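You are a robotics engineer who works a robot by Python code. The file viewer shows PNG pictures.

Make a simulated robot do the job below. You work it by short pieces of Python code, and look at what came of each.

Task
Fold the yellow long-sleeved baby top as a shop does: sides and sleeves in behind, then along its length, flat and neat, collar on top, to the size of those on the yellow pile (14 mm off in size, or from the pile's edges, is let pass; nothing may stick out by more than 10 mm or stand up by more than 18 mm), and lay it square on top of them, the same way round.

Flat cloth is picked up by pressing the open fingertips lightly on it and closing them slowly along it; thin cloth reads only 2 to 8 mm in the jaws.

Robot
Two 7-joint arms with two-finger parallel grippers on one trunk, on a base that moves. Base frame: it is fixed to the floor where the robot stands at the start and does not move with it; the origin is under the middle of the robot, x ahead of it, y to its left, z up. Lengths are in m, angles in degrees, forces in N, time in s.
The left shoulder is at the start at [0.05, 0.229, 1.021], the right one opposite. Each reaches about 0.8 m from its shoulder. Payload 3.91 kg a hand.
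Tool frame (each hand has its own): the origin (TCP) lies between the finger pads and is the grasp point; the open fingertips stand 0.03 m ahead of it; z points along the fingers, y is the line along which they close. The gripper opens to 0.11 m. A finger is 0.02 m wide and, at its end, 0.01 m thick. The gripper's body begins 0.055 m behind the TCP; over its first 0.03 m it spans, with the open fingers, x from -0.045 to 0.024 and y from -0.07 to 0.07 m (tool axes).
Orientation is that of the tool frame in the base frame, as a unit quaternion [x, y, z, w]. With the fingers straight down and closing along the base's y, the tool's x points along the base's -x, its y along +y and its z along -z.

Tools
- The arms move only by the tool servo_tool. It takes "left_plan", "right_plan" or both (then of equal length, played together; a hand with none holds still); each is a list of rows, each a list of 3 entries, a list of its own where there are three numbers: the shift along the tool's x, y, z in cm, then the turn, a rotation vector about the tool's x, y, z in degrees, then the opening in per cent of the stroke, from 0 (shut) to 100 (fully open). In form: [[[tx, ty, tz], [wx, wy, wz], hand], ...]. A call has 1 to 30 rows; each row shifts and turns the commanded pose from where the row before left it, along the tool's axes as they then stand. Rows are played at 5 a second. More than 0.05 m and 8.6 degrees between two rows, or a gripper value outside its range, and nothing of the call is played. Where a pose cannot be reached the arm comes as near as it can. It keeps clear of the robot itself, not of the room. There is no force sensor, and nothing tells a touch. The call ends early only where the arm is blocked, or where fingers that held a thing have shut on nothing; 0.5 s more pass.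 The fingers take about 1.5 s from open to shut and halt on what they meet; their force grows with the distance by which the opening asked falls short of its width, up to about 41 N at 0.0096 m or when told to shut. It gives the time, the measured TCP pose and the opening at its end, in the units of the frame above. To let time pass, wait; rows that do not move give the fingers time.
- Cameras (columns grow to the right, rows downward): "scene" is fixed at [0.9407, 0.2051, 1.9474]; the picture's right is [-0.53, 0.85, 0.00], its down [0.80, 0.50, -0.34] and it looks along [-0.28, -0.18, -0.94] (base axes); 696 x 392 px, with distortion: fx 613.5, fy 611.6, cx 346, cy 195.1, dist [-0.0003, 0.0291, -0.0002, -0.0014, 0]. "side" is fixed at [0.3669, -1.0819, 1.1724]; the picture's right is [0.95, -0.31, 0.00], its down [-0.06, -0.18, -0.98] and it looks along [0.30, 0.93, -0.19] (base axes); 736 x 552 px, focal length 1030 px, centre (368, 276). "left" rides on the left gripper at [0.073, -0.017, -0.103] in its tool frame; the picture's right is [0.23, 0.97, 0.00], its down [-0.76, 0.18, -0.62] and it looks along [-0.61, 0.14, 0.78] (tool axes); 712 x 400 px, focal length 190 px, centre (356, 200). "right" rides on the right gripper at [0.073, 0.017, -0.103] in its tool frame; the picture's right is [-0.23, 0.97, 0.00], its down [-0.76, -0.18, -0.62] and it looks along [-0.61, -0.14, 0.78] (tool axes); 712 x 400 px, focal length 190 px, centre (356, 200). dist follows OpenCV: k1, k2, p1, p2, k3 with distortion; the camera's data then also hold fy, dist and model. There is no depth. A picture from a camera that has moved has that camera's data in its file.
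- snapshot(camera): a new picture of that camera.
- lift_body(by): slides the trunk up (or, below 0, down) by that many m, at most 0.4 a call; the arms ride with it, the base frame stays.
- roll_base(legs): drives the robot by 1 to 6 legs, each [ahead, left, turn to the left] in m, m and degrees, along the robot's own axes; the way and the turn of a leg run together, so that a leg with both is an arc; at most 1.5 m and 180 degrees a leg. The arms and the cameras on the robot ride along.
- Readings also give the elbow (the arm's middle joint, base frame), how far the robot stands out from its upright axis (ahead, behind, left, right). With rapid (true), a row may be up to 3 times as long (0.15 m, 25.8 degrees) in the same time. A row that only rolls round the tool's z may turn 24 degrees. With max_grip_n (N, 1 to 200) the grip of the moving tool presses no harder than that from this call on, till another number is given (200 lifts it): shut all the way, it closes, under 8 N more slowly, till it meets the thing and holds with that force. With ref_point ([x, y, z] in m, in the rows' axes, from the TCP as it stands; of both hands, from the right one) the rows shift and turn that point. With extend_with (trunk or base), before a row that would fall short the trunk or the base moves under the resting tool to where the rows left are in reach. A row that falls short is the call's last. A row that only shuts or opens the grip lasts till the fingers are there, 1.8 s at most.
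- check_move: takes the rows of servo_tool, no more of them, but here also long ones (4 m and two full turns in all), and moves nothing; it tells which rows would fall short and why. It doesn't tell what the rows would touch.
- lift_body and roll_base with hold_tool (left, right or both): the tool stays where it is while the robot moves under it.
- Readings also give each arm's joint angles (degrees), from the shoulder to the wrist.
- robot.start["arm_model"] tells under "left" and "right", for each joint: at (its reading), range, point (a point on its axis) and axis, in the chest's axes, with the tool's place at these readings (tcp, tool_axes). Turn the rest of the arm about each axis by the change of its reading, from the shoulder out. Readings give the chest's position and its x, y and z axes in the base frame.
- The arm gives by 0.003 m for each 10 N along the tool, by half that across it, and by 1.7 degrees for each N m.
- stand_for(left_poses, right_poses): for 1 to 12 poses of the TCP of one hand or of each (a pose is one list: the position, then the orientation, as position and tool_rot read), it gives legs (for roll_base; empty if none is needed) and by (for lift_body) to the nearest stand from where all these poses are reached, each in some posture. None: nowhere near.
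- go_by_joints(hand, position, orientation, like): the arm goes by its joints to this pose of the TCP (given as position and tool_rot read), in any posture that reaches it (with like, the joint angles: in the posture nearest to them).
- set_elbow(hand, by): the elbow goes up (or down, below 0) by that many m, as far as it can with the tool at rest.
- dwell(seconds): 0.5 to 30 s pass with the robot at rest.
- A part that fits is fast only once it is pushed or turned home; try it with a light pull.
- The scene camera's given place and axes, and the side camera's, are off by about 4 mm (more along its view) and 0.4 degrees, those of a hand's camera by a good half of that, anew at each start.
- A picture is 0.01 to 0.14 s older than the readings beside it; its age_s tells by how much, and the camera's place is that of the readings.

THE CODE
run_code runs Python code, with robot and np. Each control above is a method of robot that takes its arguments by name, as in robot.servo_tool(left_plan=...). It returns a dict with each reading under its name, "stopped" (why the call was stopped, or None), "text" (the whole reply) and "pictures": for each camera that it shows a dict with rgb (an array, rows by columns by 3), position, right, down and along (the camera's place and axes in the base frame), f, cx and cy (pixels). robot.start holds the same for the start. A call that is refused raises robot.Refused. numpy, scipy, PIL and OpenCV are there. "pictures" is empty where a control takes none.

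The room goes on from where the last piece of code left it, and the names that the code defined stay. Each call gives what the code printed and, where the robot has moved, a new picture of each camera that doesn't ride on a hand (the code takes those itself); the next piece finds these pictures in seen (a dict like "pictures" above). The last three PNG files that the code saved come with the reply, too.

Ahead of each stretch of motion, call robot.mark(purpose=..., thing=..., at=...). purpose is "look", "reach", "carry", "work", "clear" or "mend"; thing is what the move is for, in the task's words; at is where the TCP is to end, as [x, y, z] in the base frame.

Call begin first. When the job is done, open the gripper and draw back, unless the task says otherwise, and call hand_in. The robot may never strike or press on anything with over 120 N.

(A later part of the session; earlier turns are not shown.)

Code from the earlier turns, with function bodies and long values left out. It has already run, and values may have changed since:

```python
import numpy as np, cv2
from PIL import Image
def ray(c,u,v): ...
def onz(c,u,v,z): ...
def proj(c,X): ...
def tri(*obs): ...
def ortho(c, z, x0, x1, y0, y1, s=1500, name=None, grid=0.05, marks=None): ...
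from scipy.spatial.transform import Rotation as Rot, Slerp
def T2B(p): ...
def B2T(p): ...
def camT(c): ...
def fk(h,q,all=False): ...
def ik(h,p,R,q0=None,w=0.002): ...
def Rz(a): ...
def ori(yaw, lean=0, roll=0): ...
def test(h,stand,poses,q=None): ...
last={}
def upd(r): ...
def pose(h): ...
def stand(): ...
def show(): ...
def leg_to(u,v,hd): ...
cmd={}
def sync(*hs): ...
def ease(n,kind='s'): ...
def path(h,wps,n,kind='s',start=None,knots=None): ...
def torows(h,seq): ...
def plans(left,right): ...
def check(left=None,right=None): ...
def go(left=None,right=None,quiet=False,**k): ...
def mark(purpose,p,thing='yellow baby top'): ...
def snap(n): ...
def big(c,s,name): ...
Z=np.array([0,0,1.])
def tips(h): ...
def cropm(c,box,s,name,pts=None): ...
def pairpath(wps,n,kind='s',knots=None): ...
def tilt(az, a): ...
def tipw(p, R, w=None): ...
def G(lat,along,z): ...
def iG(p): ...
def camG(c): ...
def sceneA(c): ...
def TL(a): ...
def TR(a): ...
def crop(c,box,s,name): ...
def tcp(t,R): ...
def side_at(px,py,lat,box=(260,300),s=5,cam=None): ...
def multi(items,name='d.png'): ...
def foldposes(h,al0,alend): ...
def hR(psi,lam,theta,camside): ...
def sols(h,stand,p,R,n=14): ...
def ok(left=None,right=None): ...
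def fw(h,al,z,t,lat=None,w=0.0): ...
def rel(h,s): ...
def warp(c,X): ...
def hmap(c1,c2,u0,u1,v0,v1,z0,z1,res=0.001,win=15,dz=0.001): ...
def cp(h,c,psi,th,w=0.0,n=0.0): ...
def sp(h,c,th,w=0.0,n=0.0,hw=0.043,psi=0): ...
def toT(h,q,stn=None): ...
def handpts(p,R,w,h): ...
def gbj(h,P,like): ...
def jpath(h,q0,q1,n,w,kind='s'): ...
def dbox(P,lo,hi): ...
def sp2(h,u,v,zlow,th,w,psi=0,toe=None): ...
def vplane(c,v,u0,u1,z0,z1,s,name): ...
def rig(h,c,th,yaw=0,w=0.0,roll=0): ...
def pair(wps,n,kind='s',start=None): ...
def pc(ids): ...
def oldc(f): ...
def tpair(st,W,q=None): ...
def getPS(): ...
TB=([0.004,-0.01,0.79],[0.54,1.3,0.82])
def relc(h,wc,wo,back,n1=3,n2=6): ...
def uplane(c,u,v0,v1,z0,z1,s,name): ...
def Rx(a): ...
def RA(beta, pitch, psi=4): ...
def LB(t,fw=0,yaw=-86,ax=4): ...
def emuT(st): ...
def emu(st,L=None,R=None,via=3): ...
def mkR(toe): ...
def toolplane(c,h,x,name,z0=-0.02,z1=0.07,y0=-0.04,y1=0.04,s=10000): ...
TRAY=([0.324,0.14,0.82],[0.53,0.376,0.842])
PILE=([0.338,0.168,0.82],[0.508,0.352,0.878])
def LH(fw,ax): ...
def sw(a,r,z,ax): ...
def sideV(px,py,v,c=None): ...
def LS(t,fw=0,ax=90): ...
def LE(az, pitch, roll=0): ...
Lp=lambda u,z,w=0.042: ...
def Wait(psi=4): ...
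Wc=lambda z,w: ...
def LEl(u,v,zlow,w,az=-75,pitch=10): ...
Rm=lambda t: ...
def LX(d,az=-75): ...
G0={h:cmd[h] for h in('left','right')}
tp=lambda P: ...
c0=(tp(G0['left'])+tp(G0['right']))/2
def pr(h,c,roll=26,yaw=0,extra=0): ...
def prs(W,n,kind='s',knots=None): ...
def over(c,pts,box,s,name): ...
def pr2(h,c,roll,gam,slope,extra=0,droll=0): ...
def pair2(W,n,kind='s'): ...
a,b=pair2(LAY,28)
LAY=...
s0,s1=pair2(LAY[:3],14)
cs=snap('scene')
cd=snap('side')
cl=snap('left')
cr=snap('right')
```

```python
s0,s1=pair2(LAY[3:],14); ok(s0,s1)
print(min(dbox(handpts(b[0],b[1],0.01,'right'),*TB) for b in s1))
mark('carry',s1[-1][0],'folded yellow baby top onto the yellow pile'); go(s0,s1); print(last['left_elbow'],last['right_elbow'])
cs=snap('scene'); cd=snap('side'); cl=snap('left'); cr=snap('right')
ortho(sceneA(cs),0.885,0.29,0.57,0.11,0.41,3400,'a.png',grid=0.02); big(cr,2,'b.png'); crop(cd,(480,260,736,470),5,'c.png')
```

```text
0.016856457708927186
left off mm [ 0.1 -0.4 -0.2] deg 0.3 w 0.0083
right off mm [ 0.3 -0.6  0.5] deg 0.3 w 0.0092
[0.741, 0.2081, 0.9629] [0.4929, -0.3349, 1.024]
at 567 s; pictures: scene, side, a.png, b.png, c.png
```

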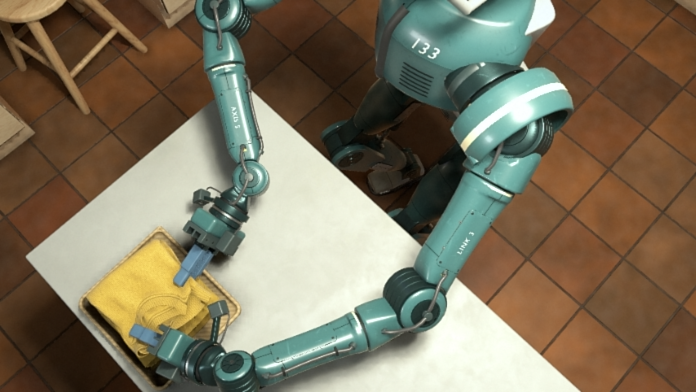

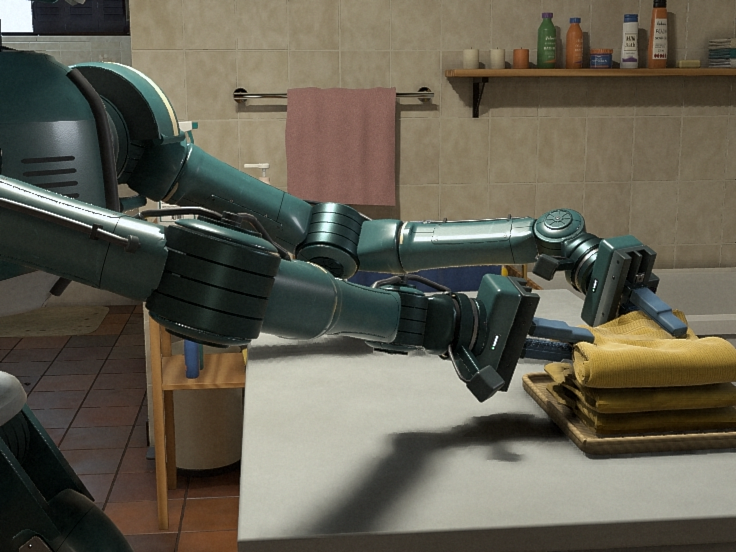

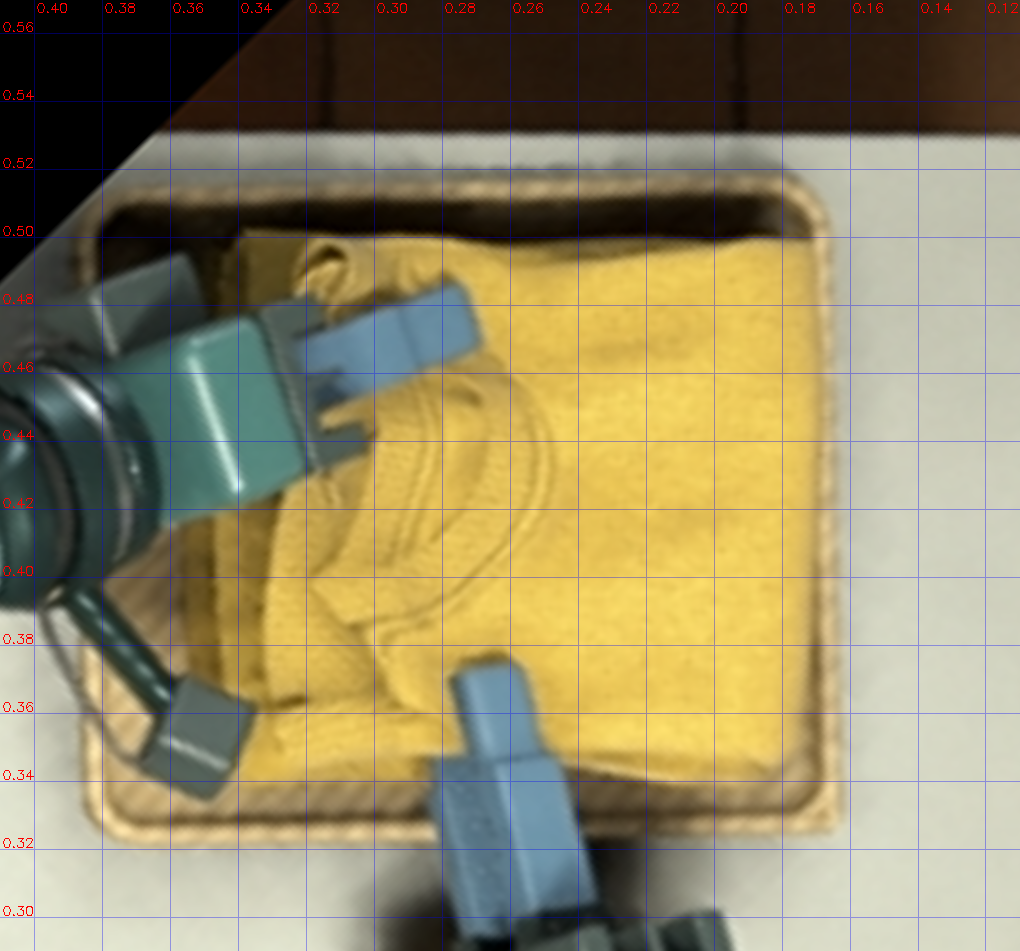

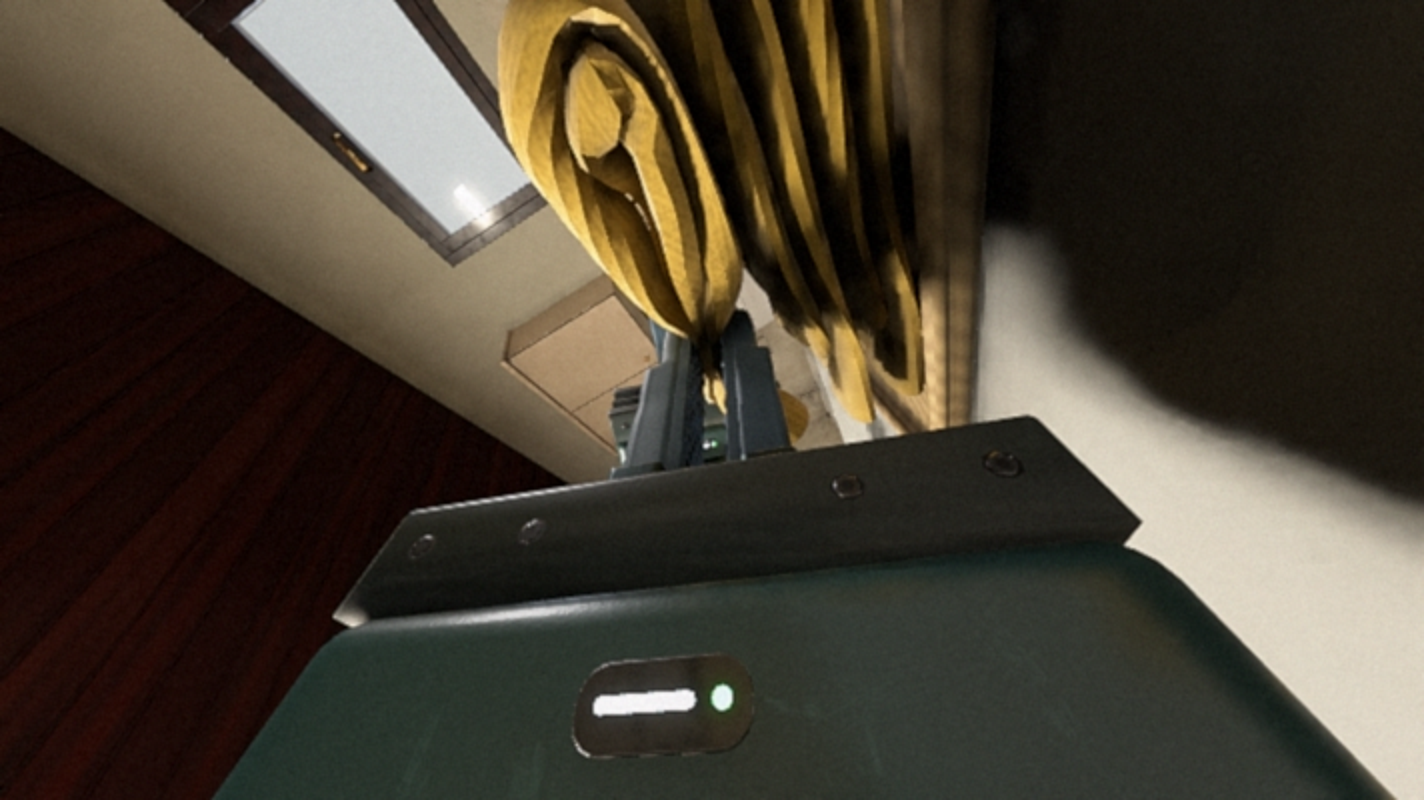

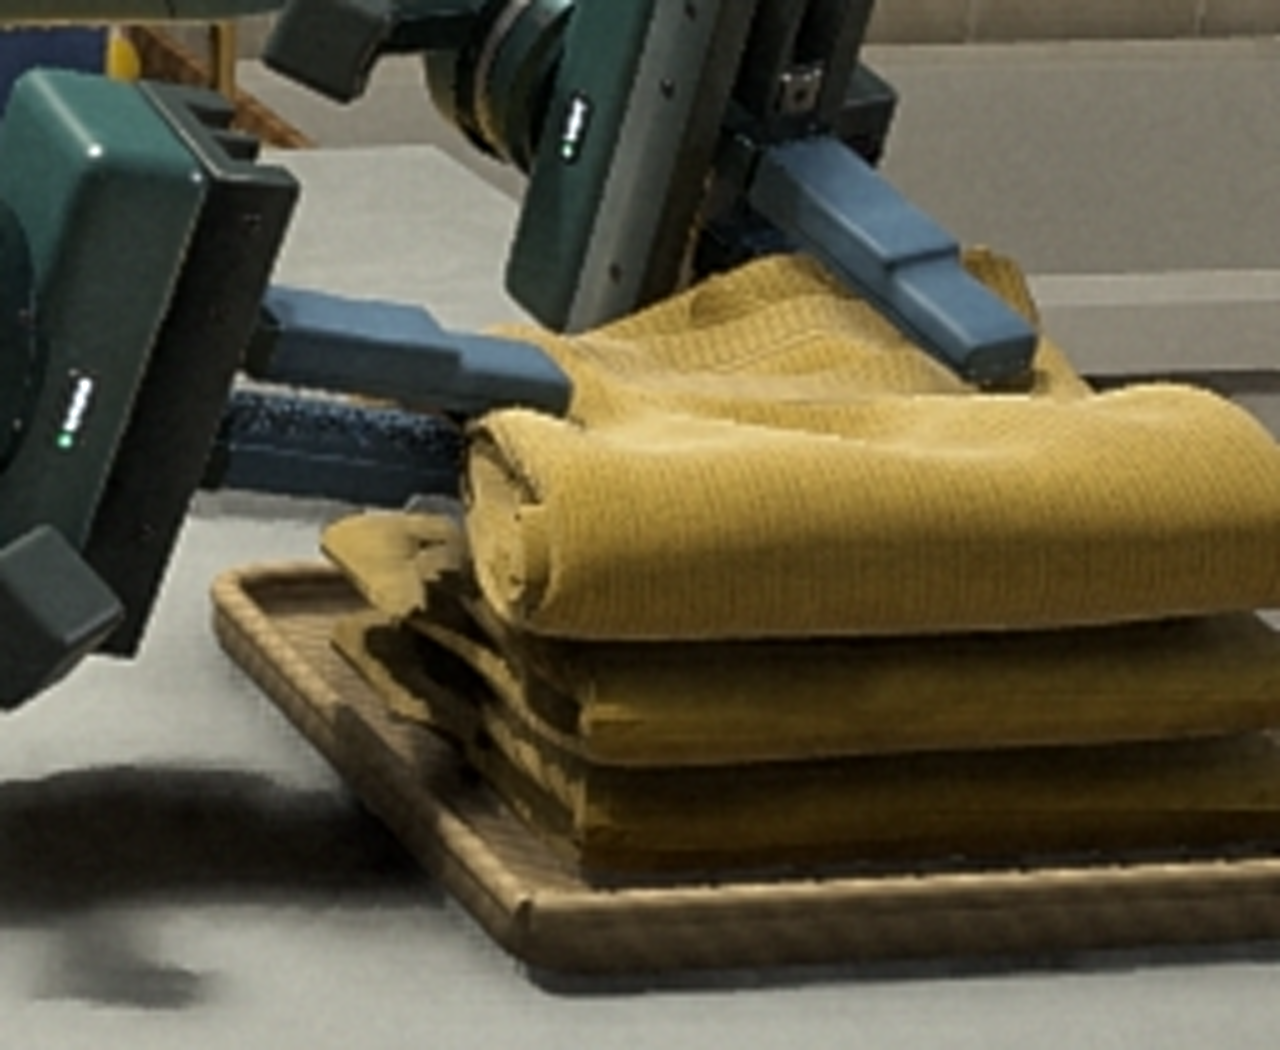

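```python
big(cl,2,'a.png'); uplane(cr,0.350,0.15,0.36,0.82,0.93,6000,'b.png'); print(cl['position'],cr['position'])
vplane(cl,0.333,0.33,0.52,0.83,0.95,6000,'c.png')
```

```text
[0.36242372 0.36794529 0.959     ] [0.24667563 0.18512057 0.8856    ]
at 567 s; pictures: a.png, b.png, c.png
```

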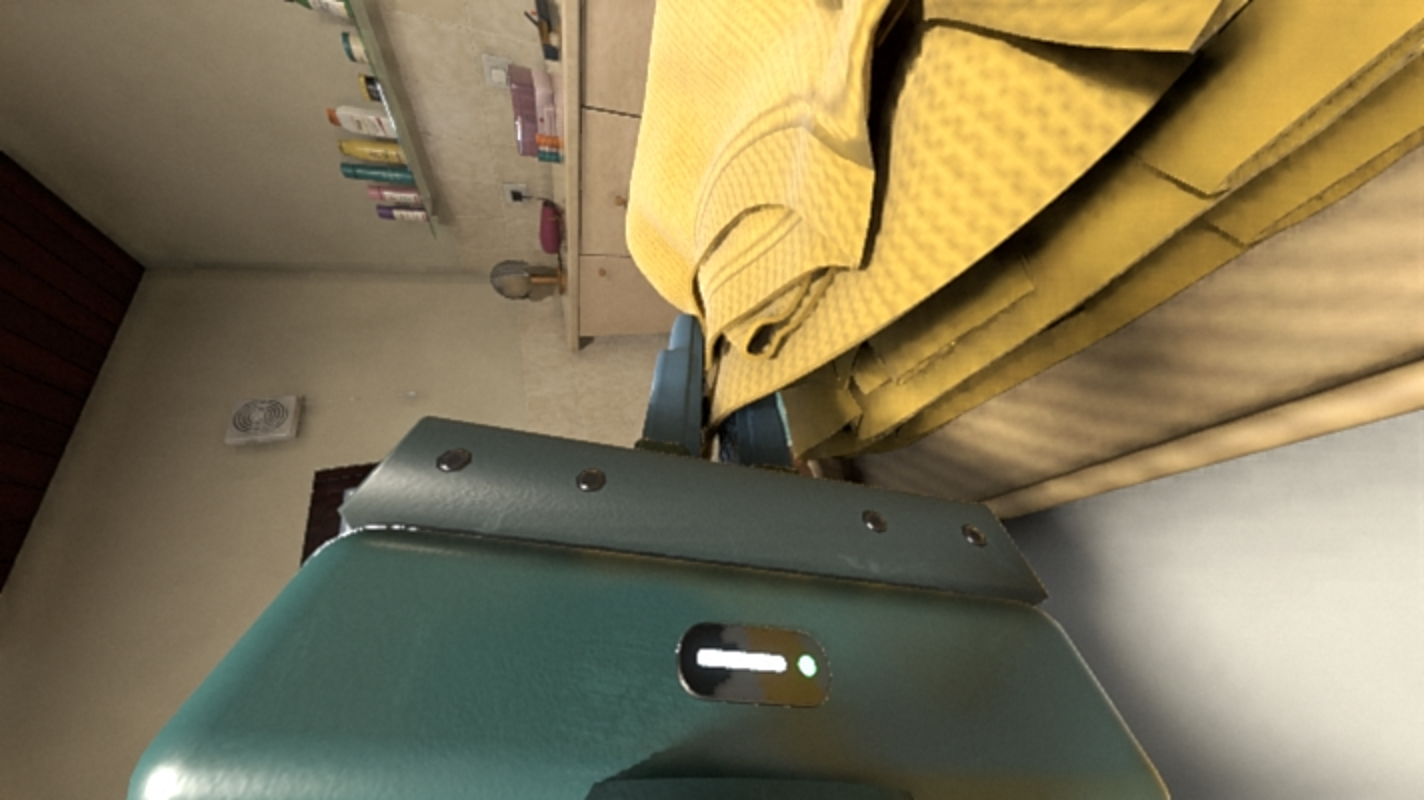

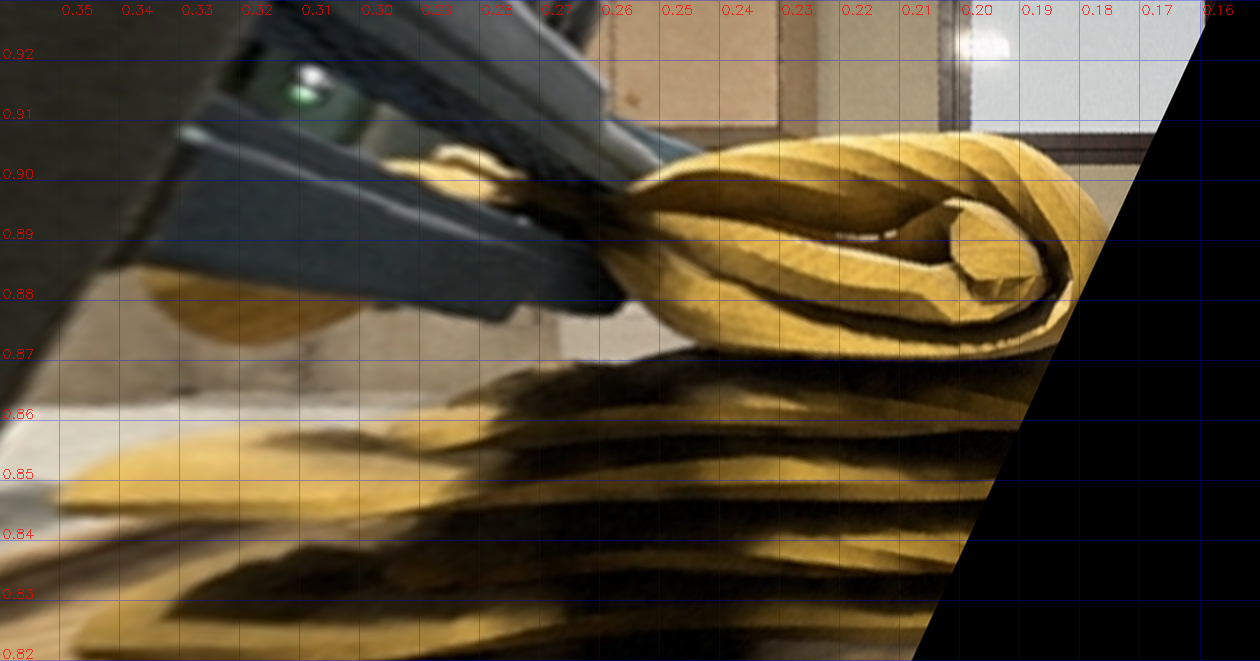

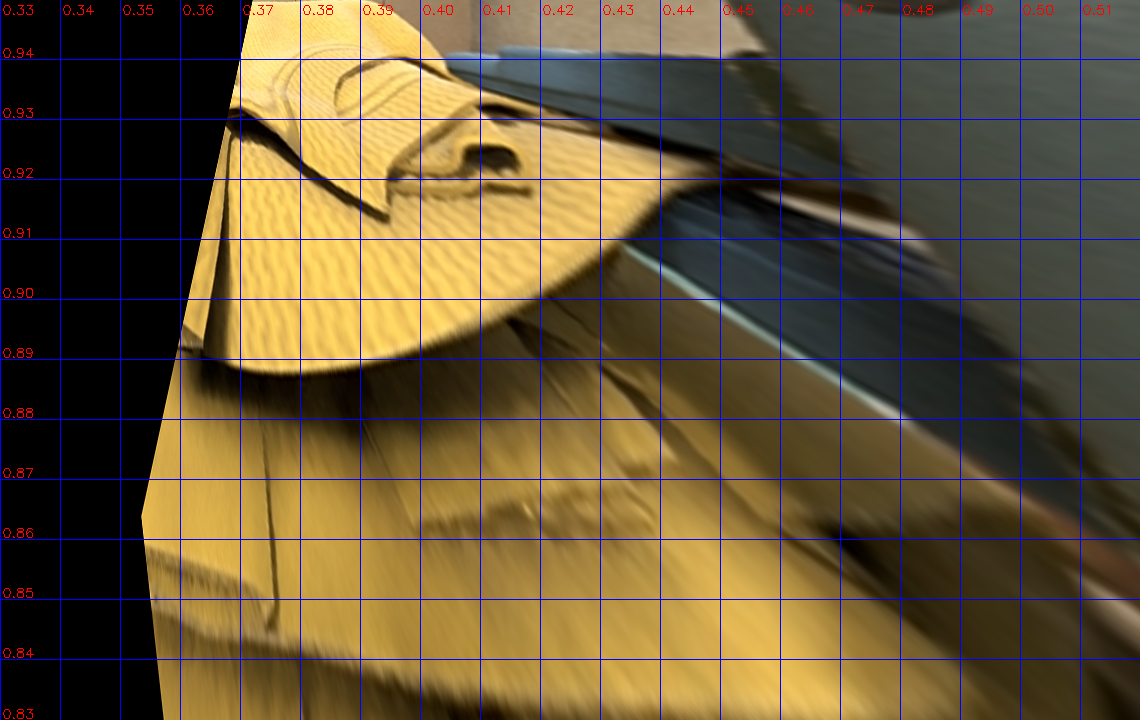

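```python
W=[((0.4245,0.287,0.893),9,6.5,2,13,10),((0.425,0.2885,0.8865),4,6.5,0,14,14)]
s0,s1=pair2(W,6); ok(s0,s1)
a,b=s0[-1],s1[-1]; PL=handpts(a[0],a[1],0.009,'left'); PR=handpts(b[0],b[1],0.009,'right')
print(np.round(tp(a),3),np.round(tp(b),3),'L tb %.3f tray %.3f| R tb %.3f tray %.3f'%(dbox(PL,*TB),dbox(PL,*TRAY),dbox(PR,*TB),dbox(PR,*TRAY)))
assert dbox(PL,*TRAY)>0.003 and dbox(PR,*TB)>0.005
mark('carry',s1[-1][0],'folded yellow baby top onto the yellow pile'); go(s0,s1)
cs=snap('scene'); cd=snap('side'); cl=snap('left'); cr=snap('right')
ortho(sceneA(cs),0.88,0.29,0.57,0.11,0.41,3400,'a.png',grid=0.02); uplane(cr,0.350,0.15,0.36,0.82,0.93,6000,'b.png'); crop(cd,(480,260,736,470),5,'c.png')
```

```text
[0.479 0.294 0.89 ] [0.371 0.283 0.883] L tb 0.028 tray 0.007| R tb 0.014 tray 0.023
left off mm [ 0.3 -0.3  0.1] deg 0.2 w 0.0083
right off mm [-0.4 -0.2  1.7] deg 0.3 w 0.0091
at 573 s; pictures: scene, side, a.png, b.png, c.png
```

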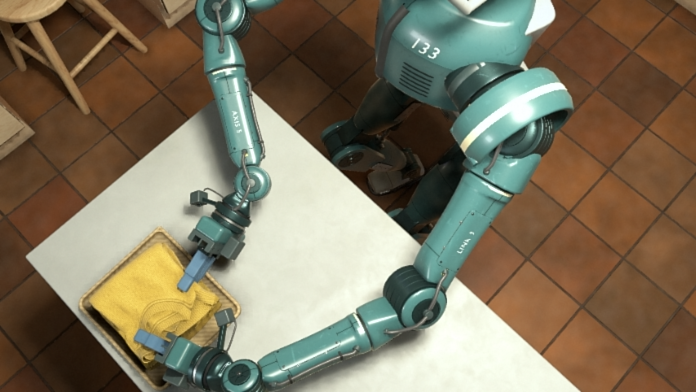

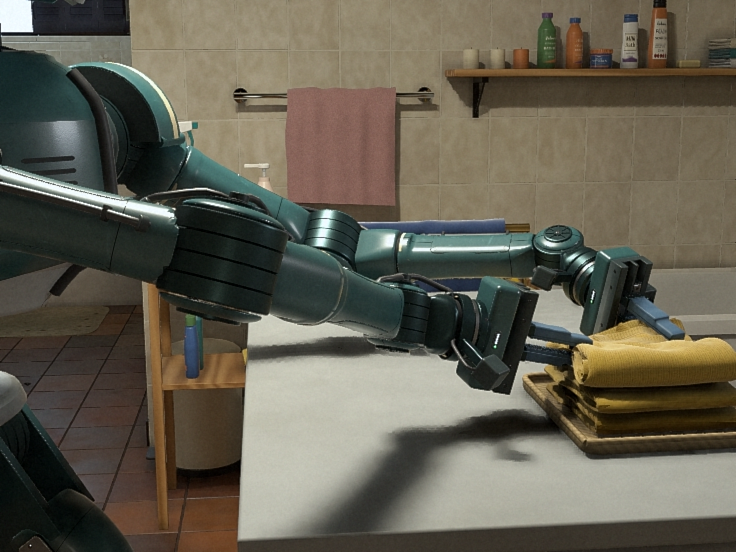

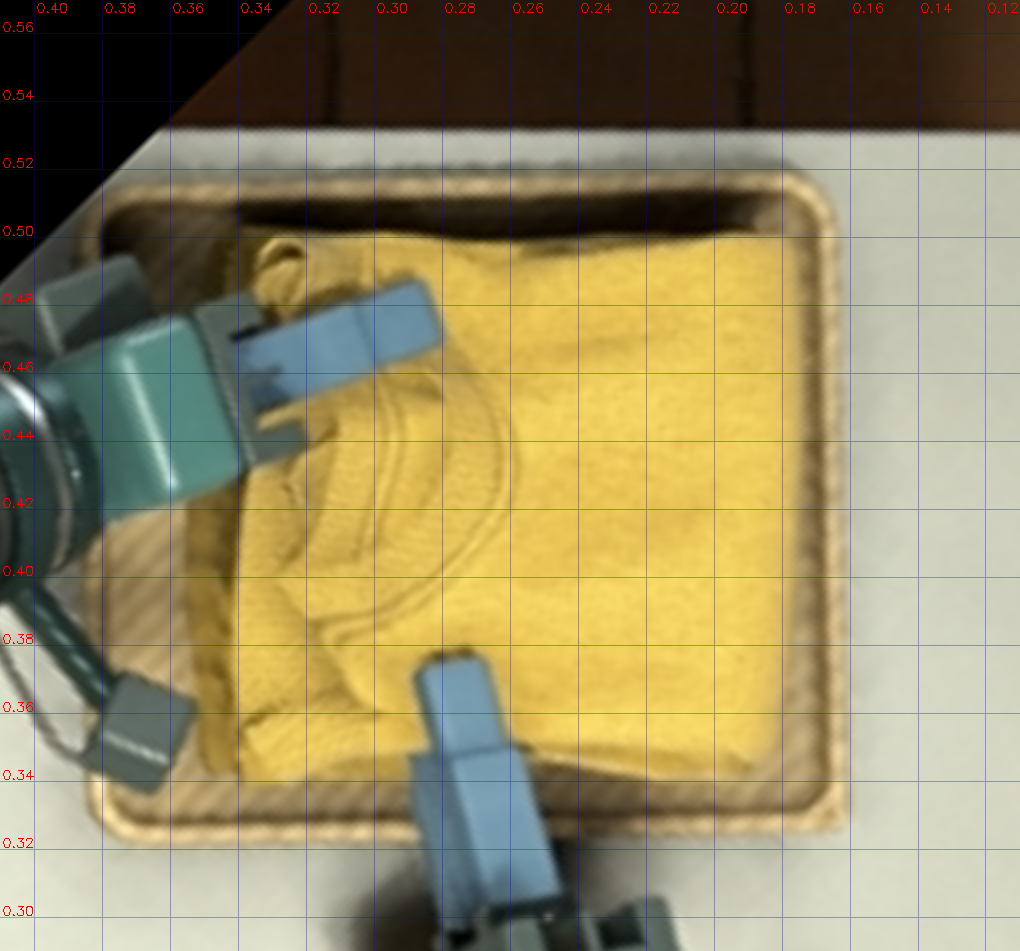

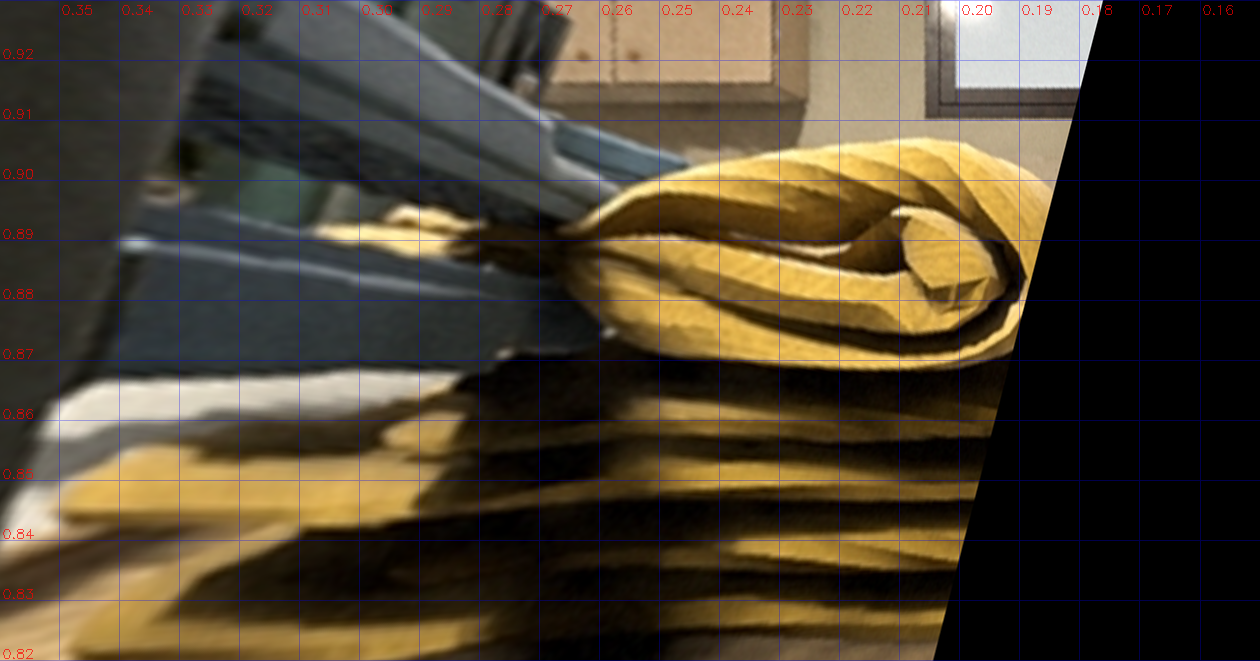

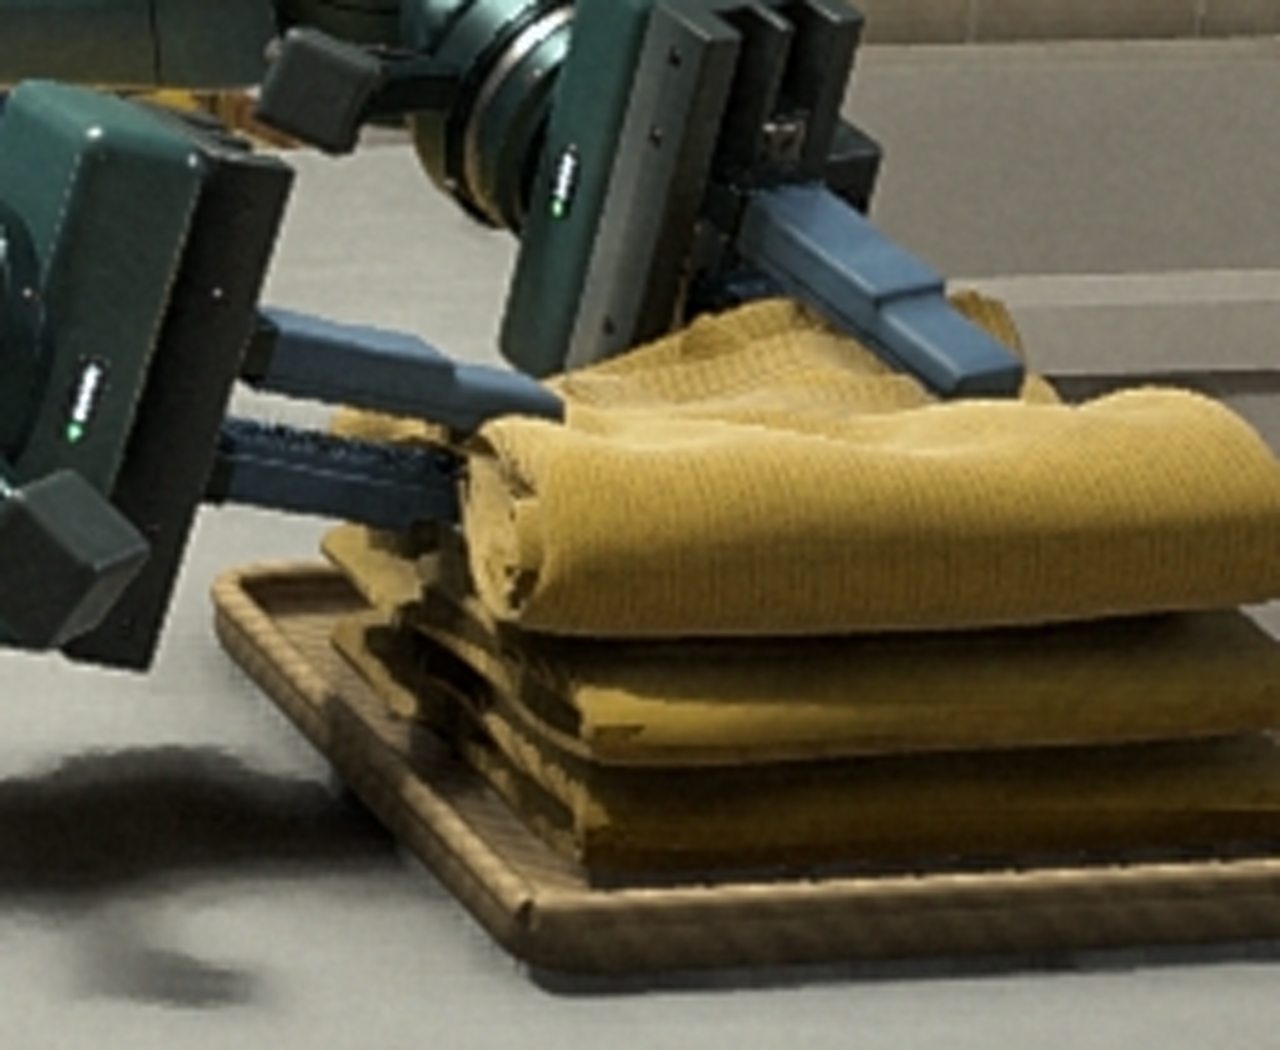

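```python
s0=relc('left',0.013,0.034,(-0.012,0.064,0.0),4,11)
s1=path('right',[(cmd['right'][0]+Z*0.002,None,0.0)],2,'l'); s1+=[s1[-1]]*(len(s0)-2)
print(min(dbox(handpts(*a,'left'),*TRAY) for a in s0),min(dbox(handpts(*a,'left'),*TB) for a in s0))
ok(s0,s1); mark('clear',s0[-1][0],'folded yellow baby top'); go(s0,s1)
cs=snap('scene'); cd=snap('side'); cl=snap('left'); cr=snap('right')
ortho(sceneA(cs),0.88,0.29,0.57,0.11,0.41,3400,'a.png',grid=0.02); big(cl,2,'b.png'); crop(cd,(480,260,736,470),5,'c.png')
```

```text
0.008669898726321786 0.030295160792303544
left off mm [-0.  -0.8  0.6] deg 0.3 w 0.0336
right off mm [-0.4 -0.3  0.2] deg 0.1 w 0.0092
at 578 s; pictures: scene, side, a.png, b.png, c.png
```

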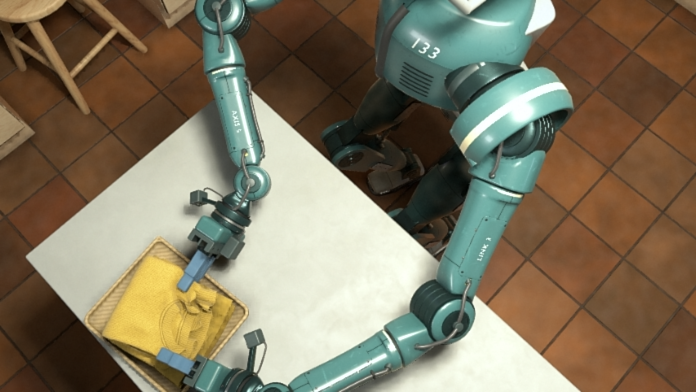

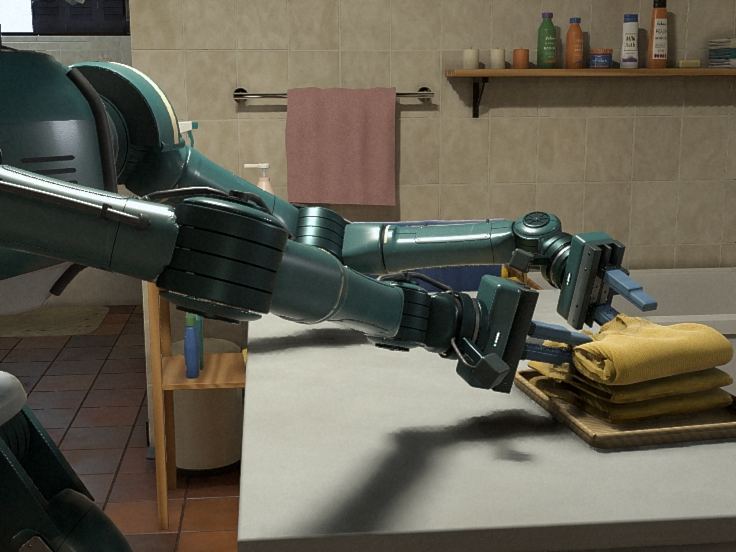

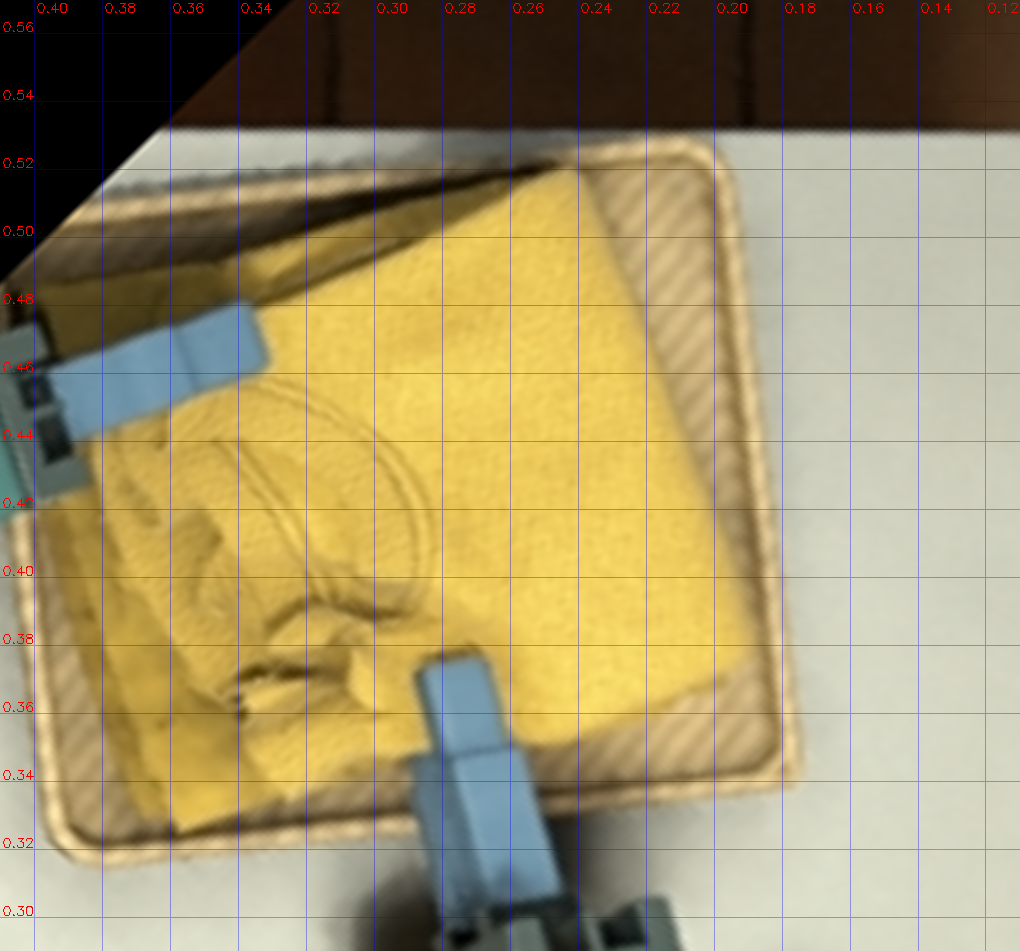

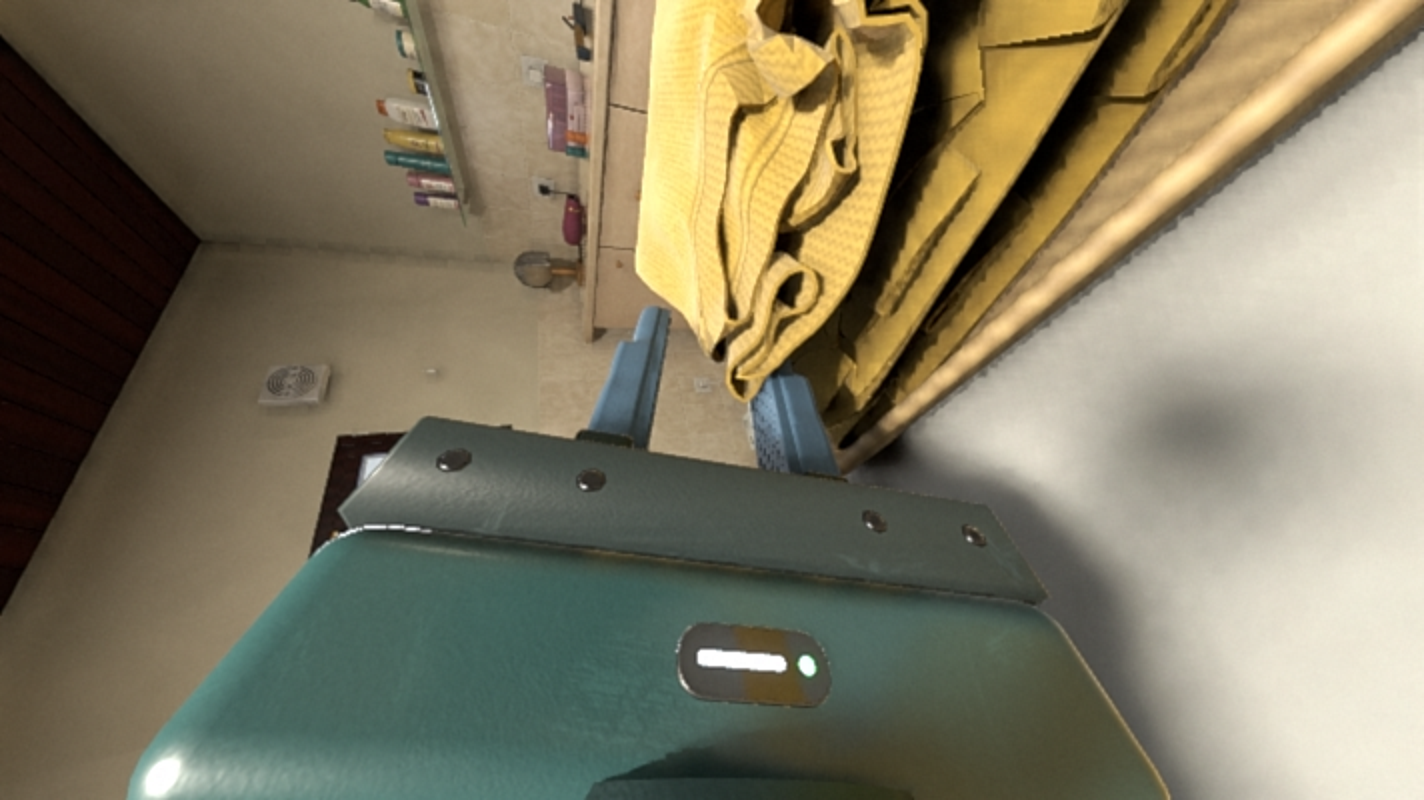

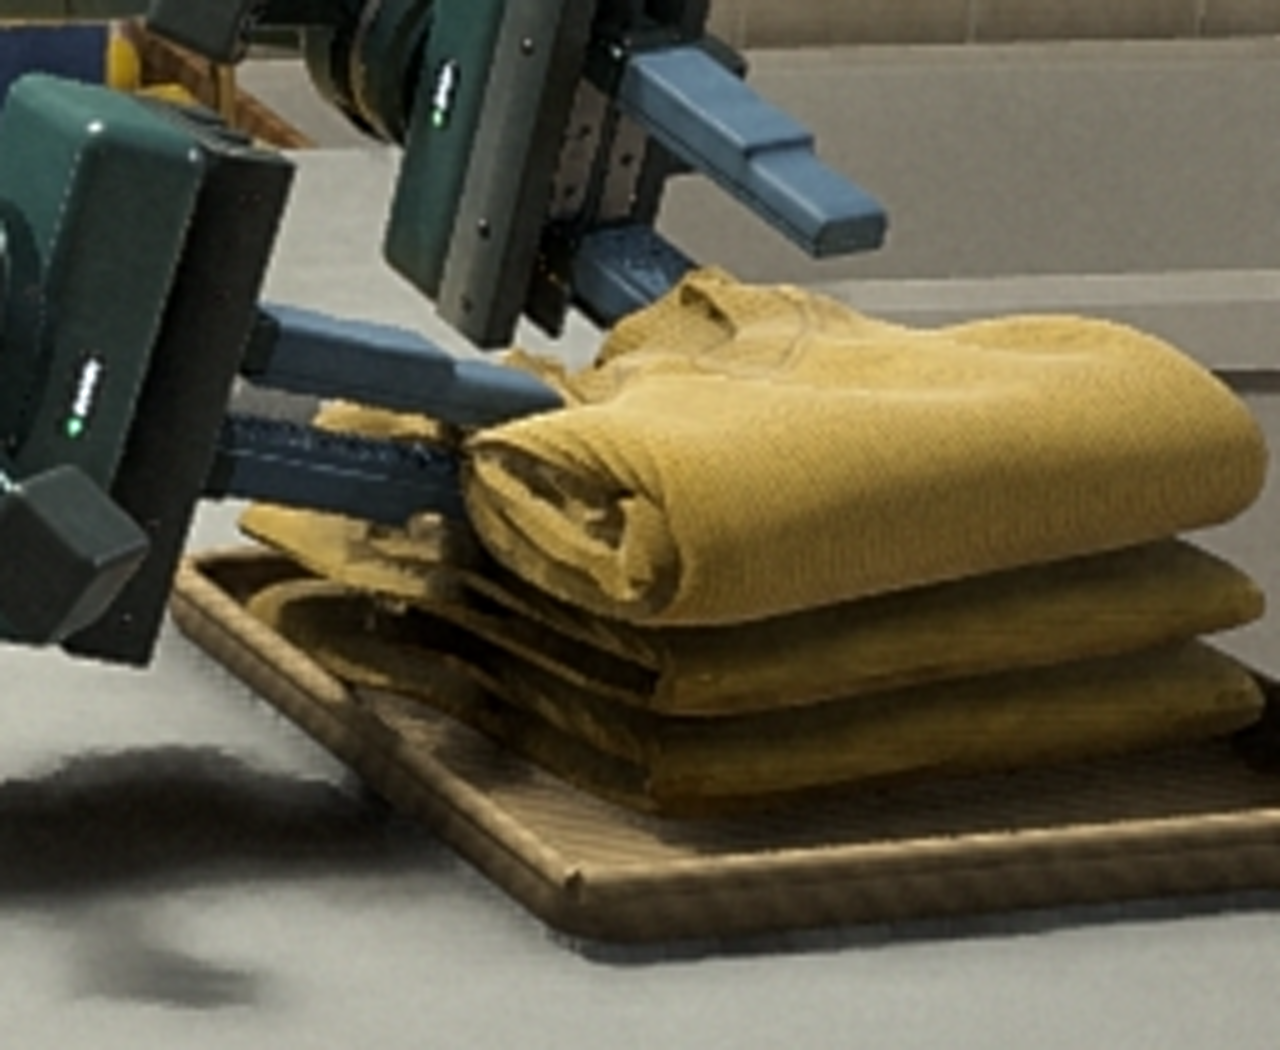

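```python
Lback=s0[3]; Lout=cmd['left']
pt=Lout[0]+(Lback[0]-Lout[0])*0.65
s0b=path('left',[(pt,None,None)],9,'s')
ok(s0b,None); mark('mend',Lback[0],'yellow pile, back to its place'); go(s0b,None)
cs=snap('scene'); cd=snap('side'); cl=snap('left'); cr=snap('right')
ortho(sceneA(cs),0.88,0.29,0.57,0.11,0.41,3400,'a.png',grid=0.02); big(cl,2,'b.png'); crop(cd,(480,260,736,470),5,'c.png')
```

```text
left off mm [-0.2  0.1  0.6] deg 0.4 w 0.0337
at 584 s; pictures: scene, side, a.png, b.png, c.png
```

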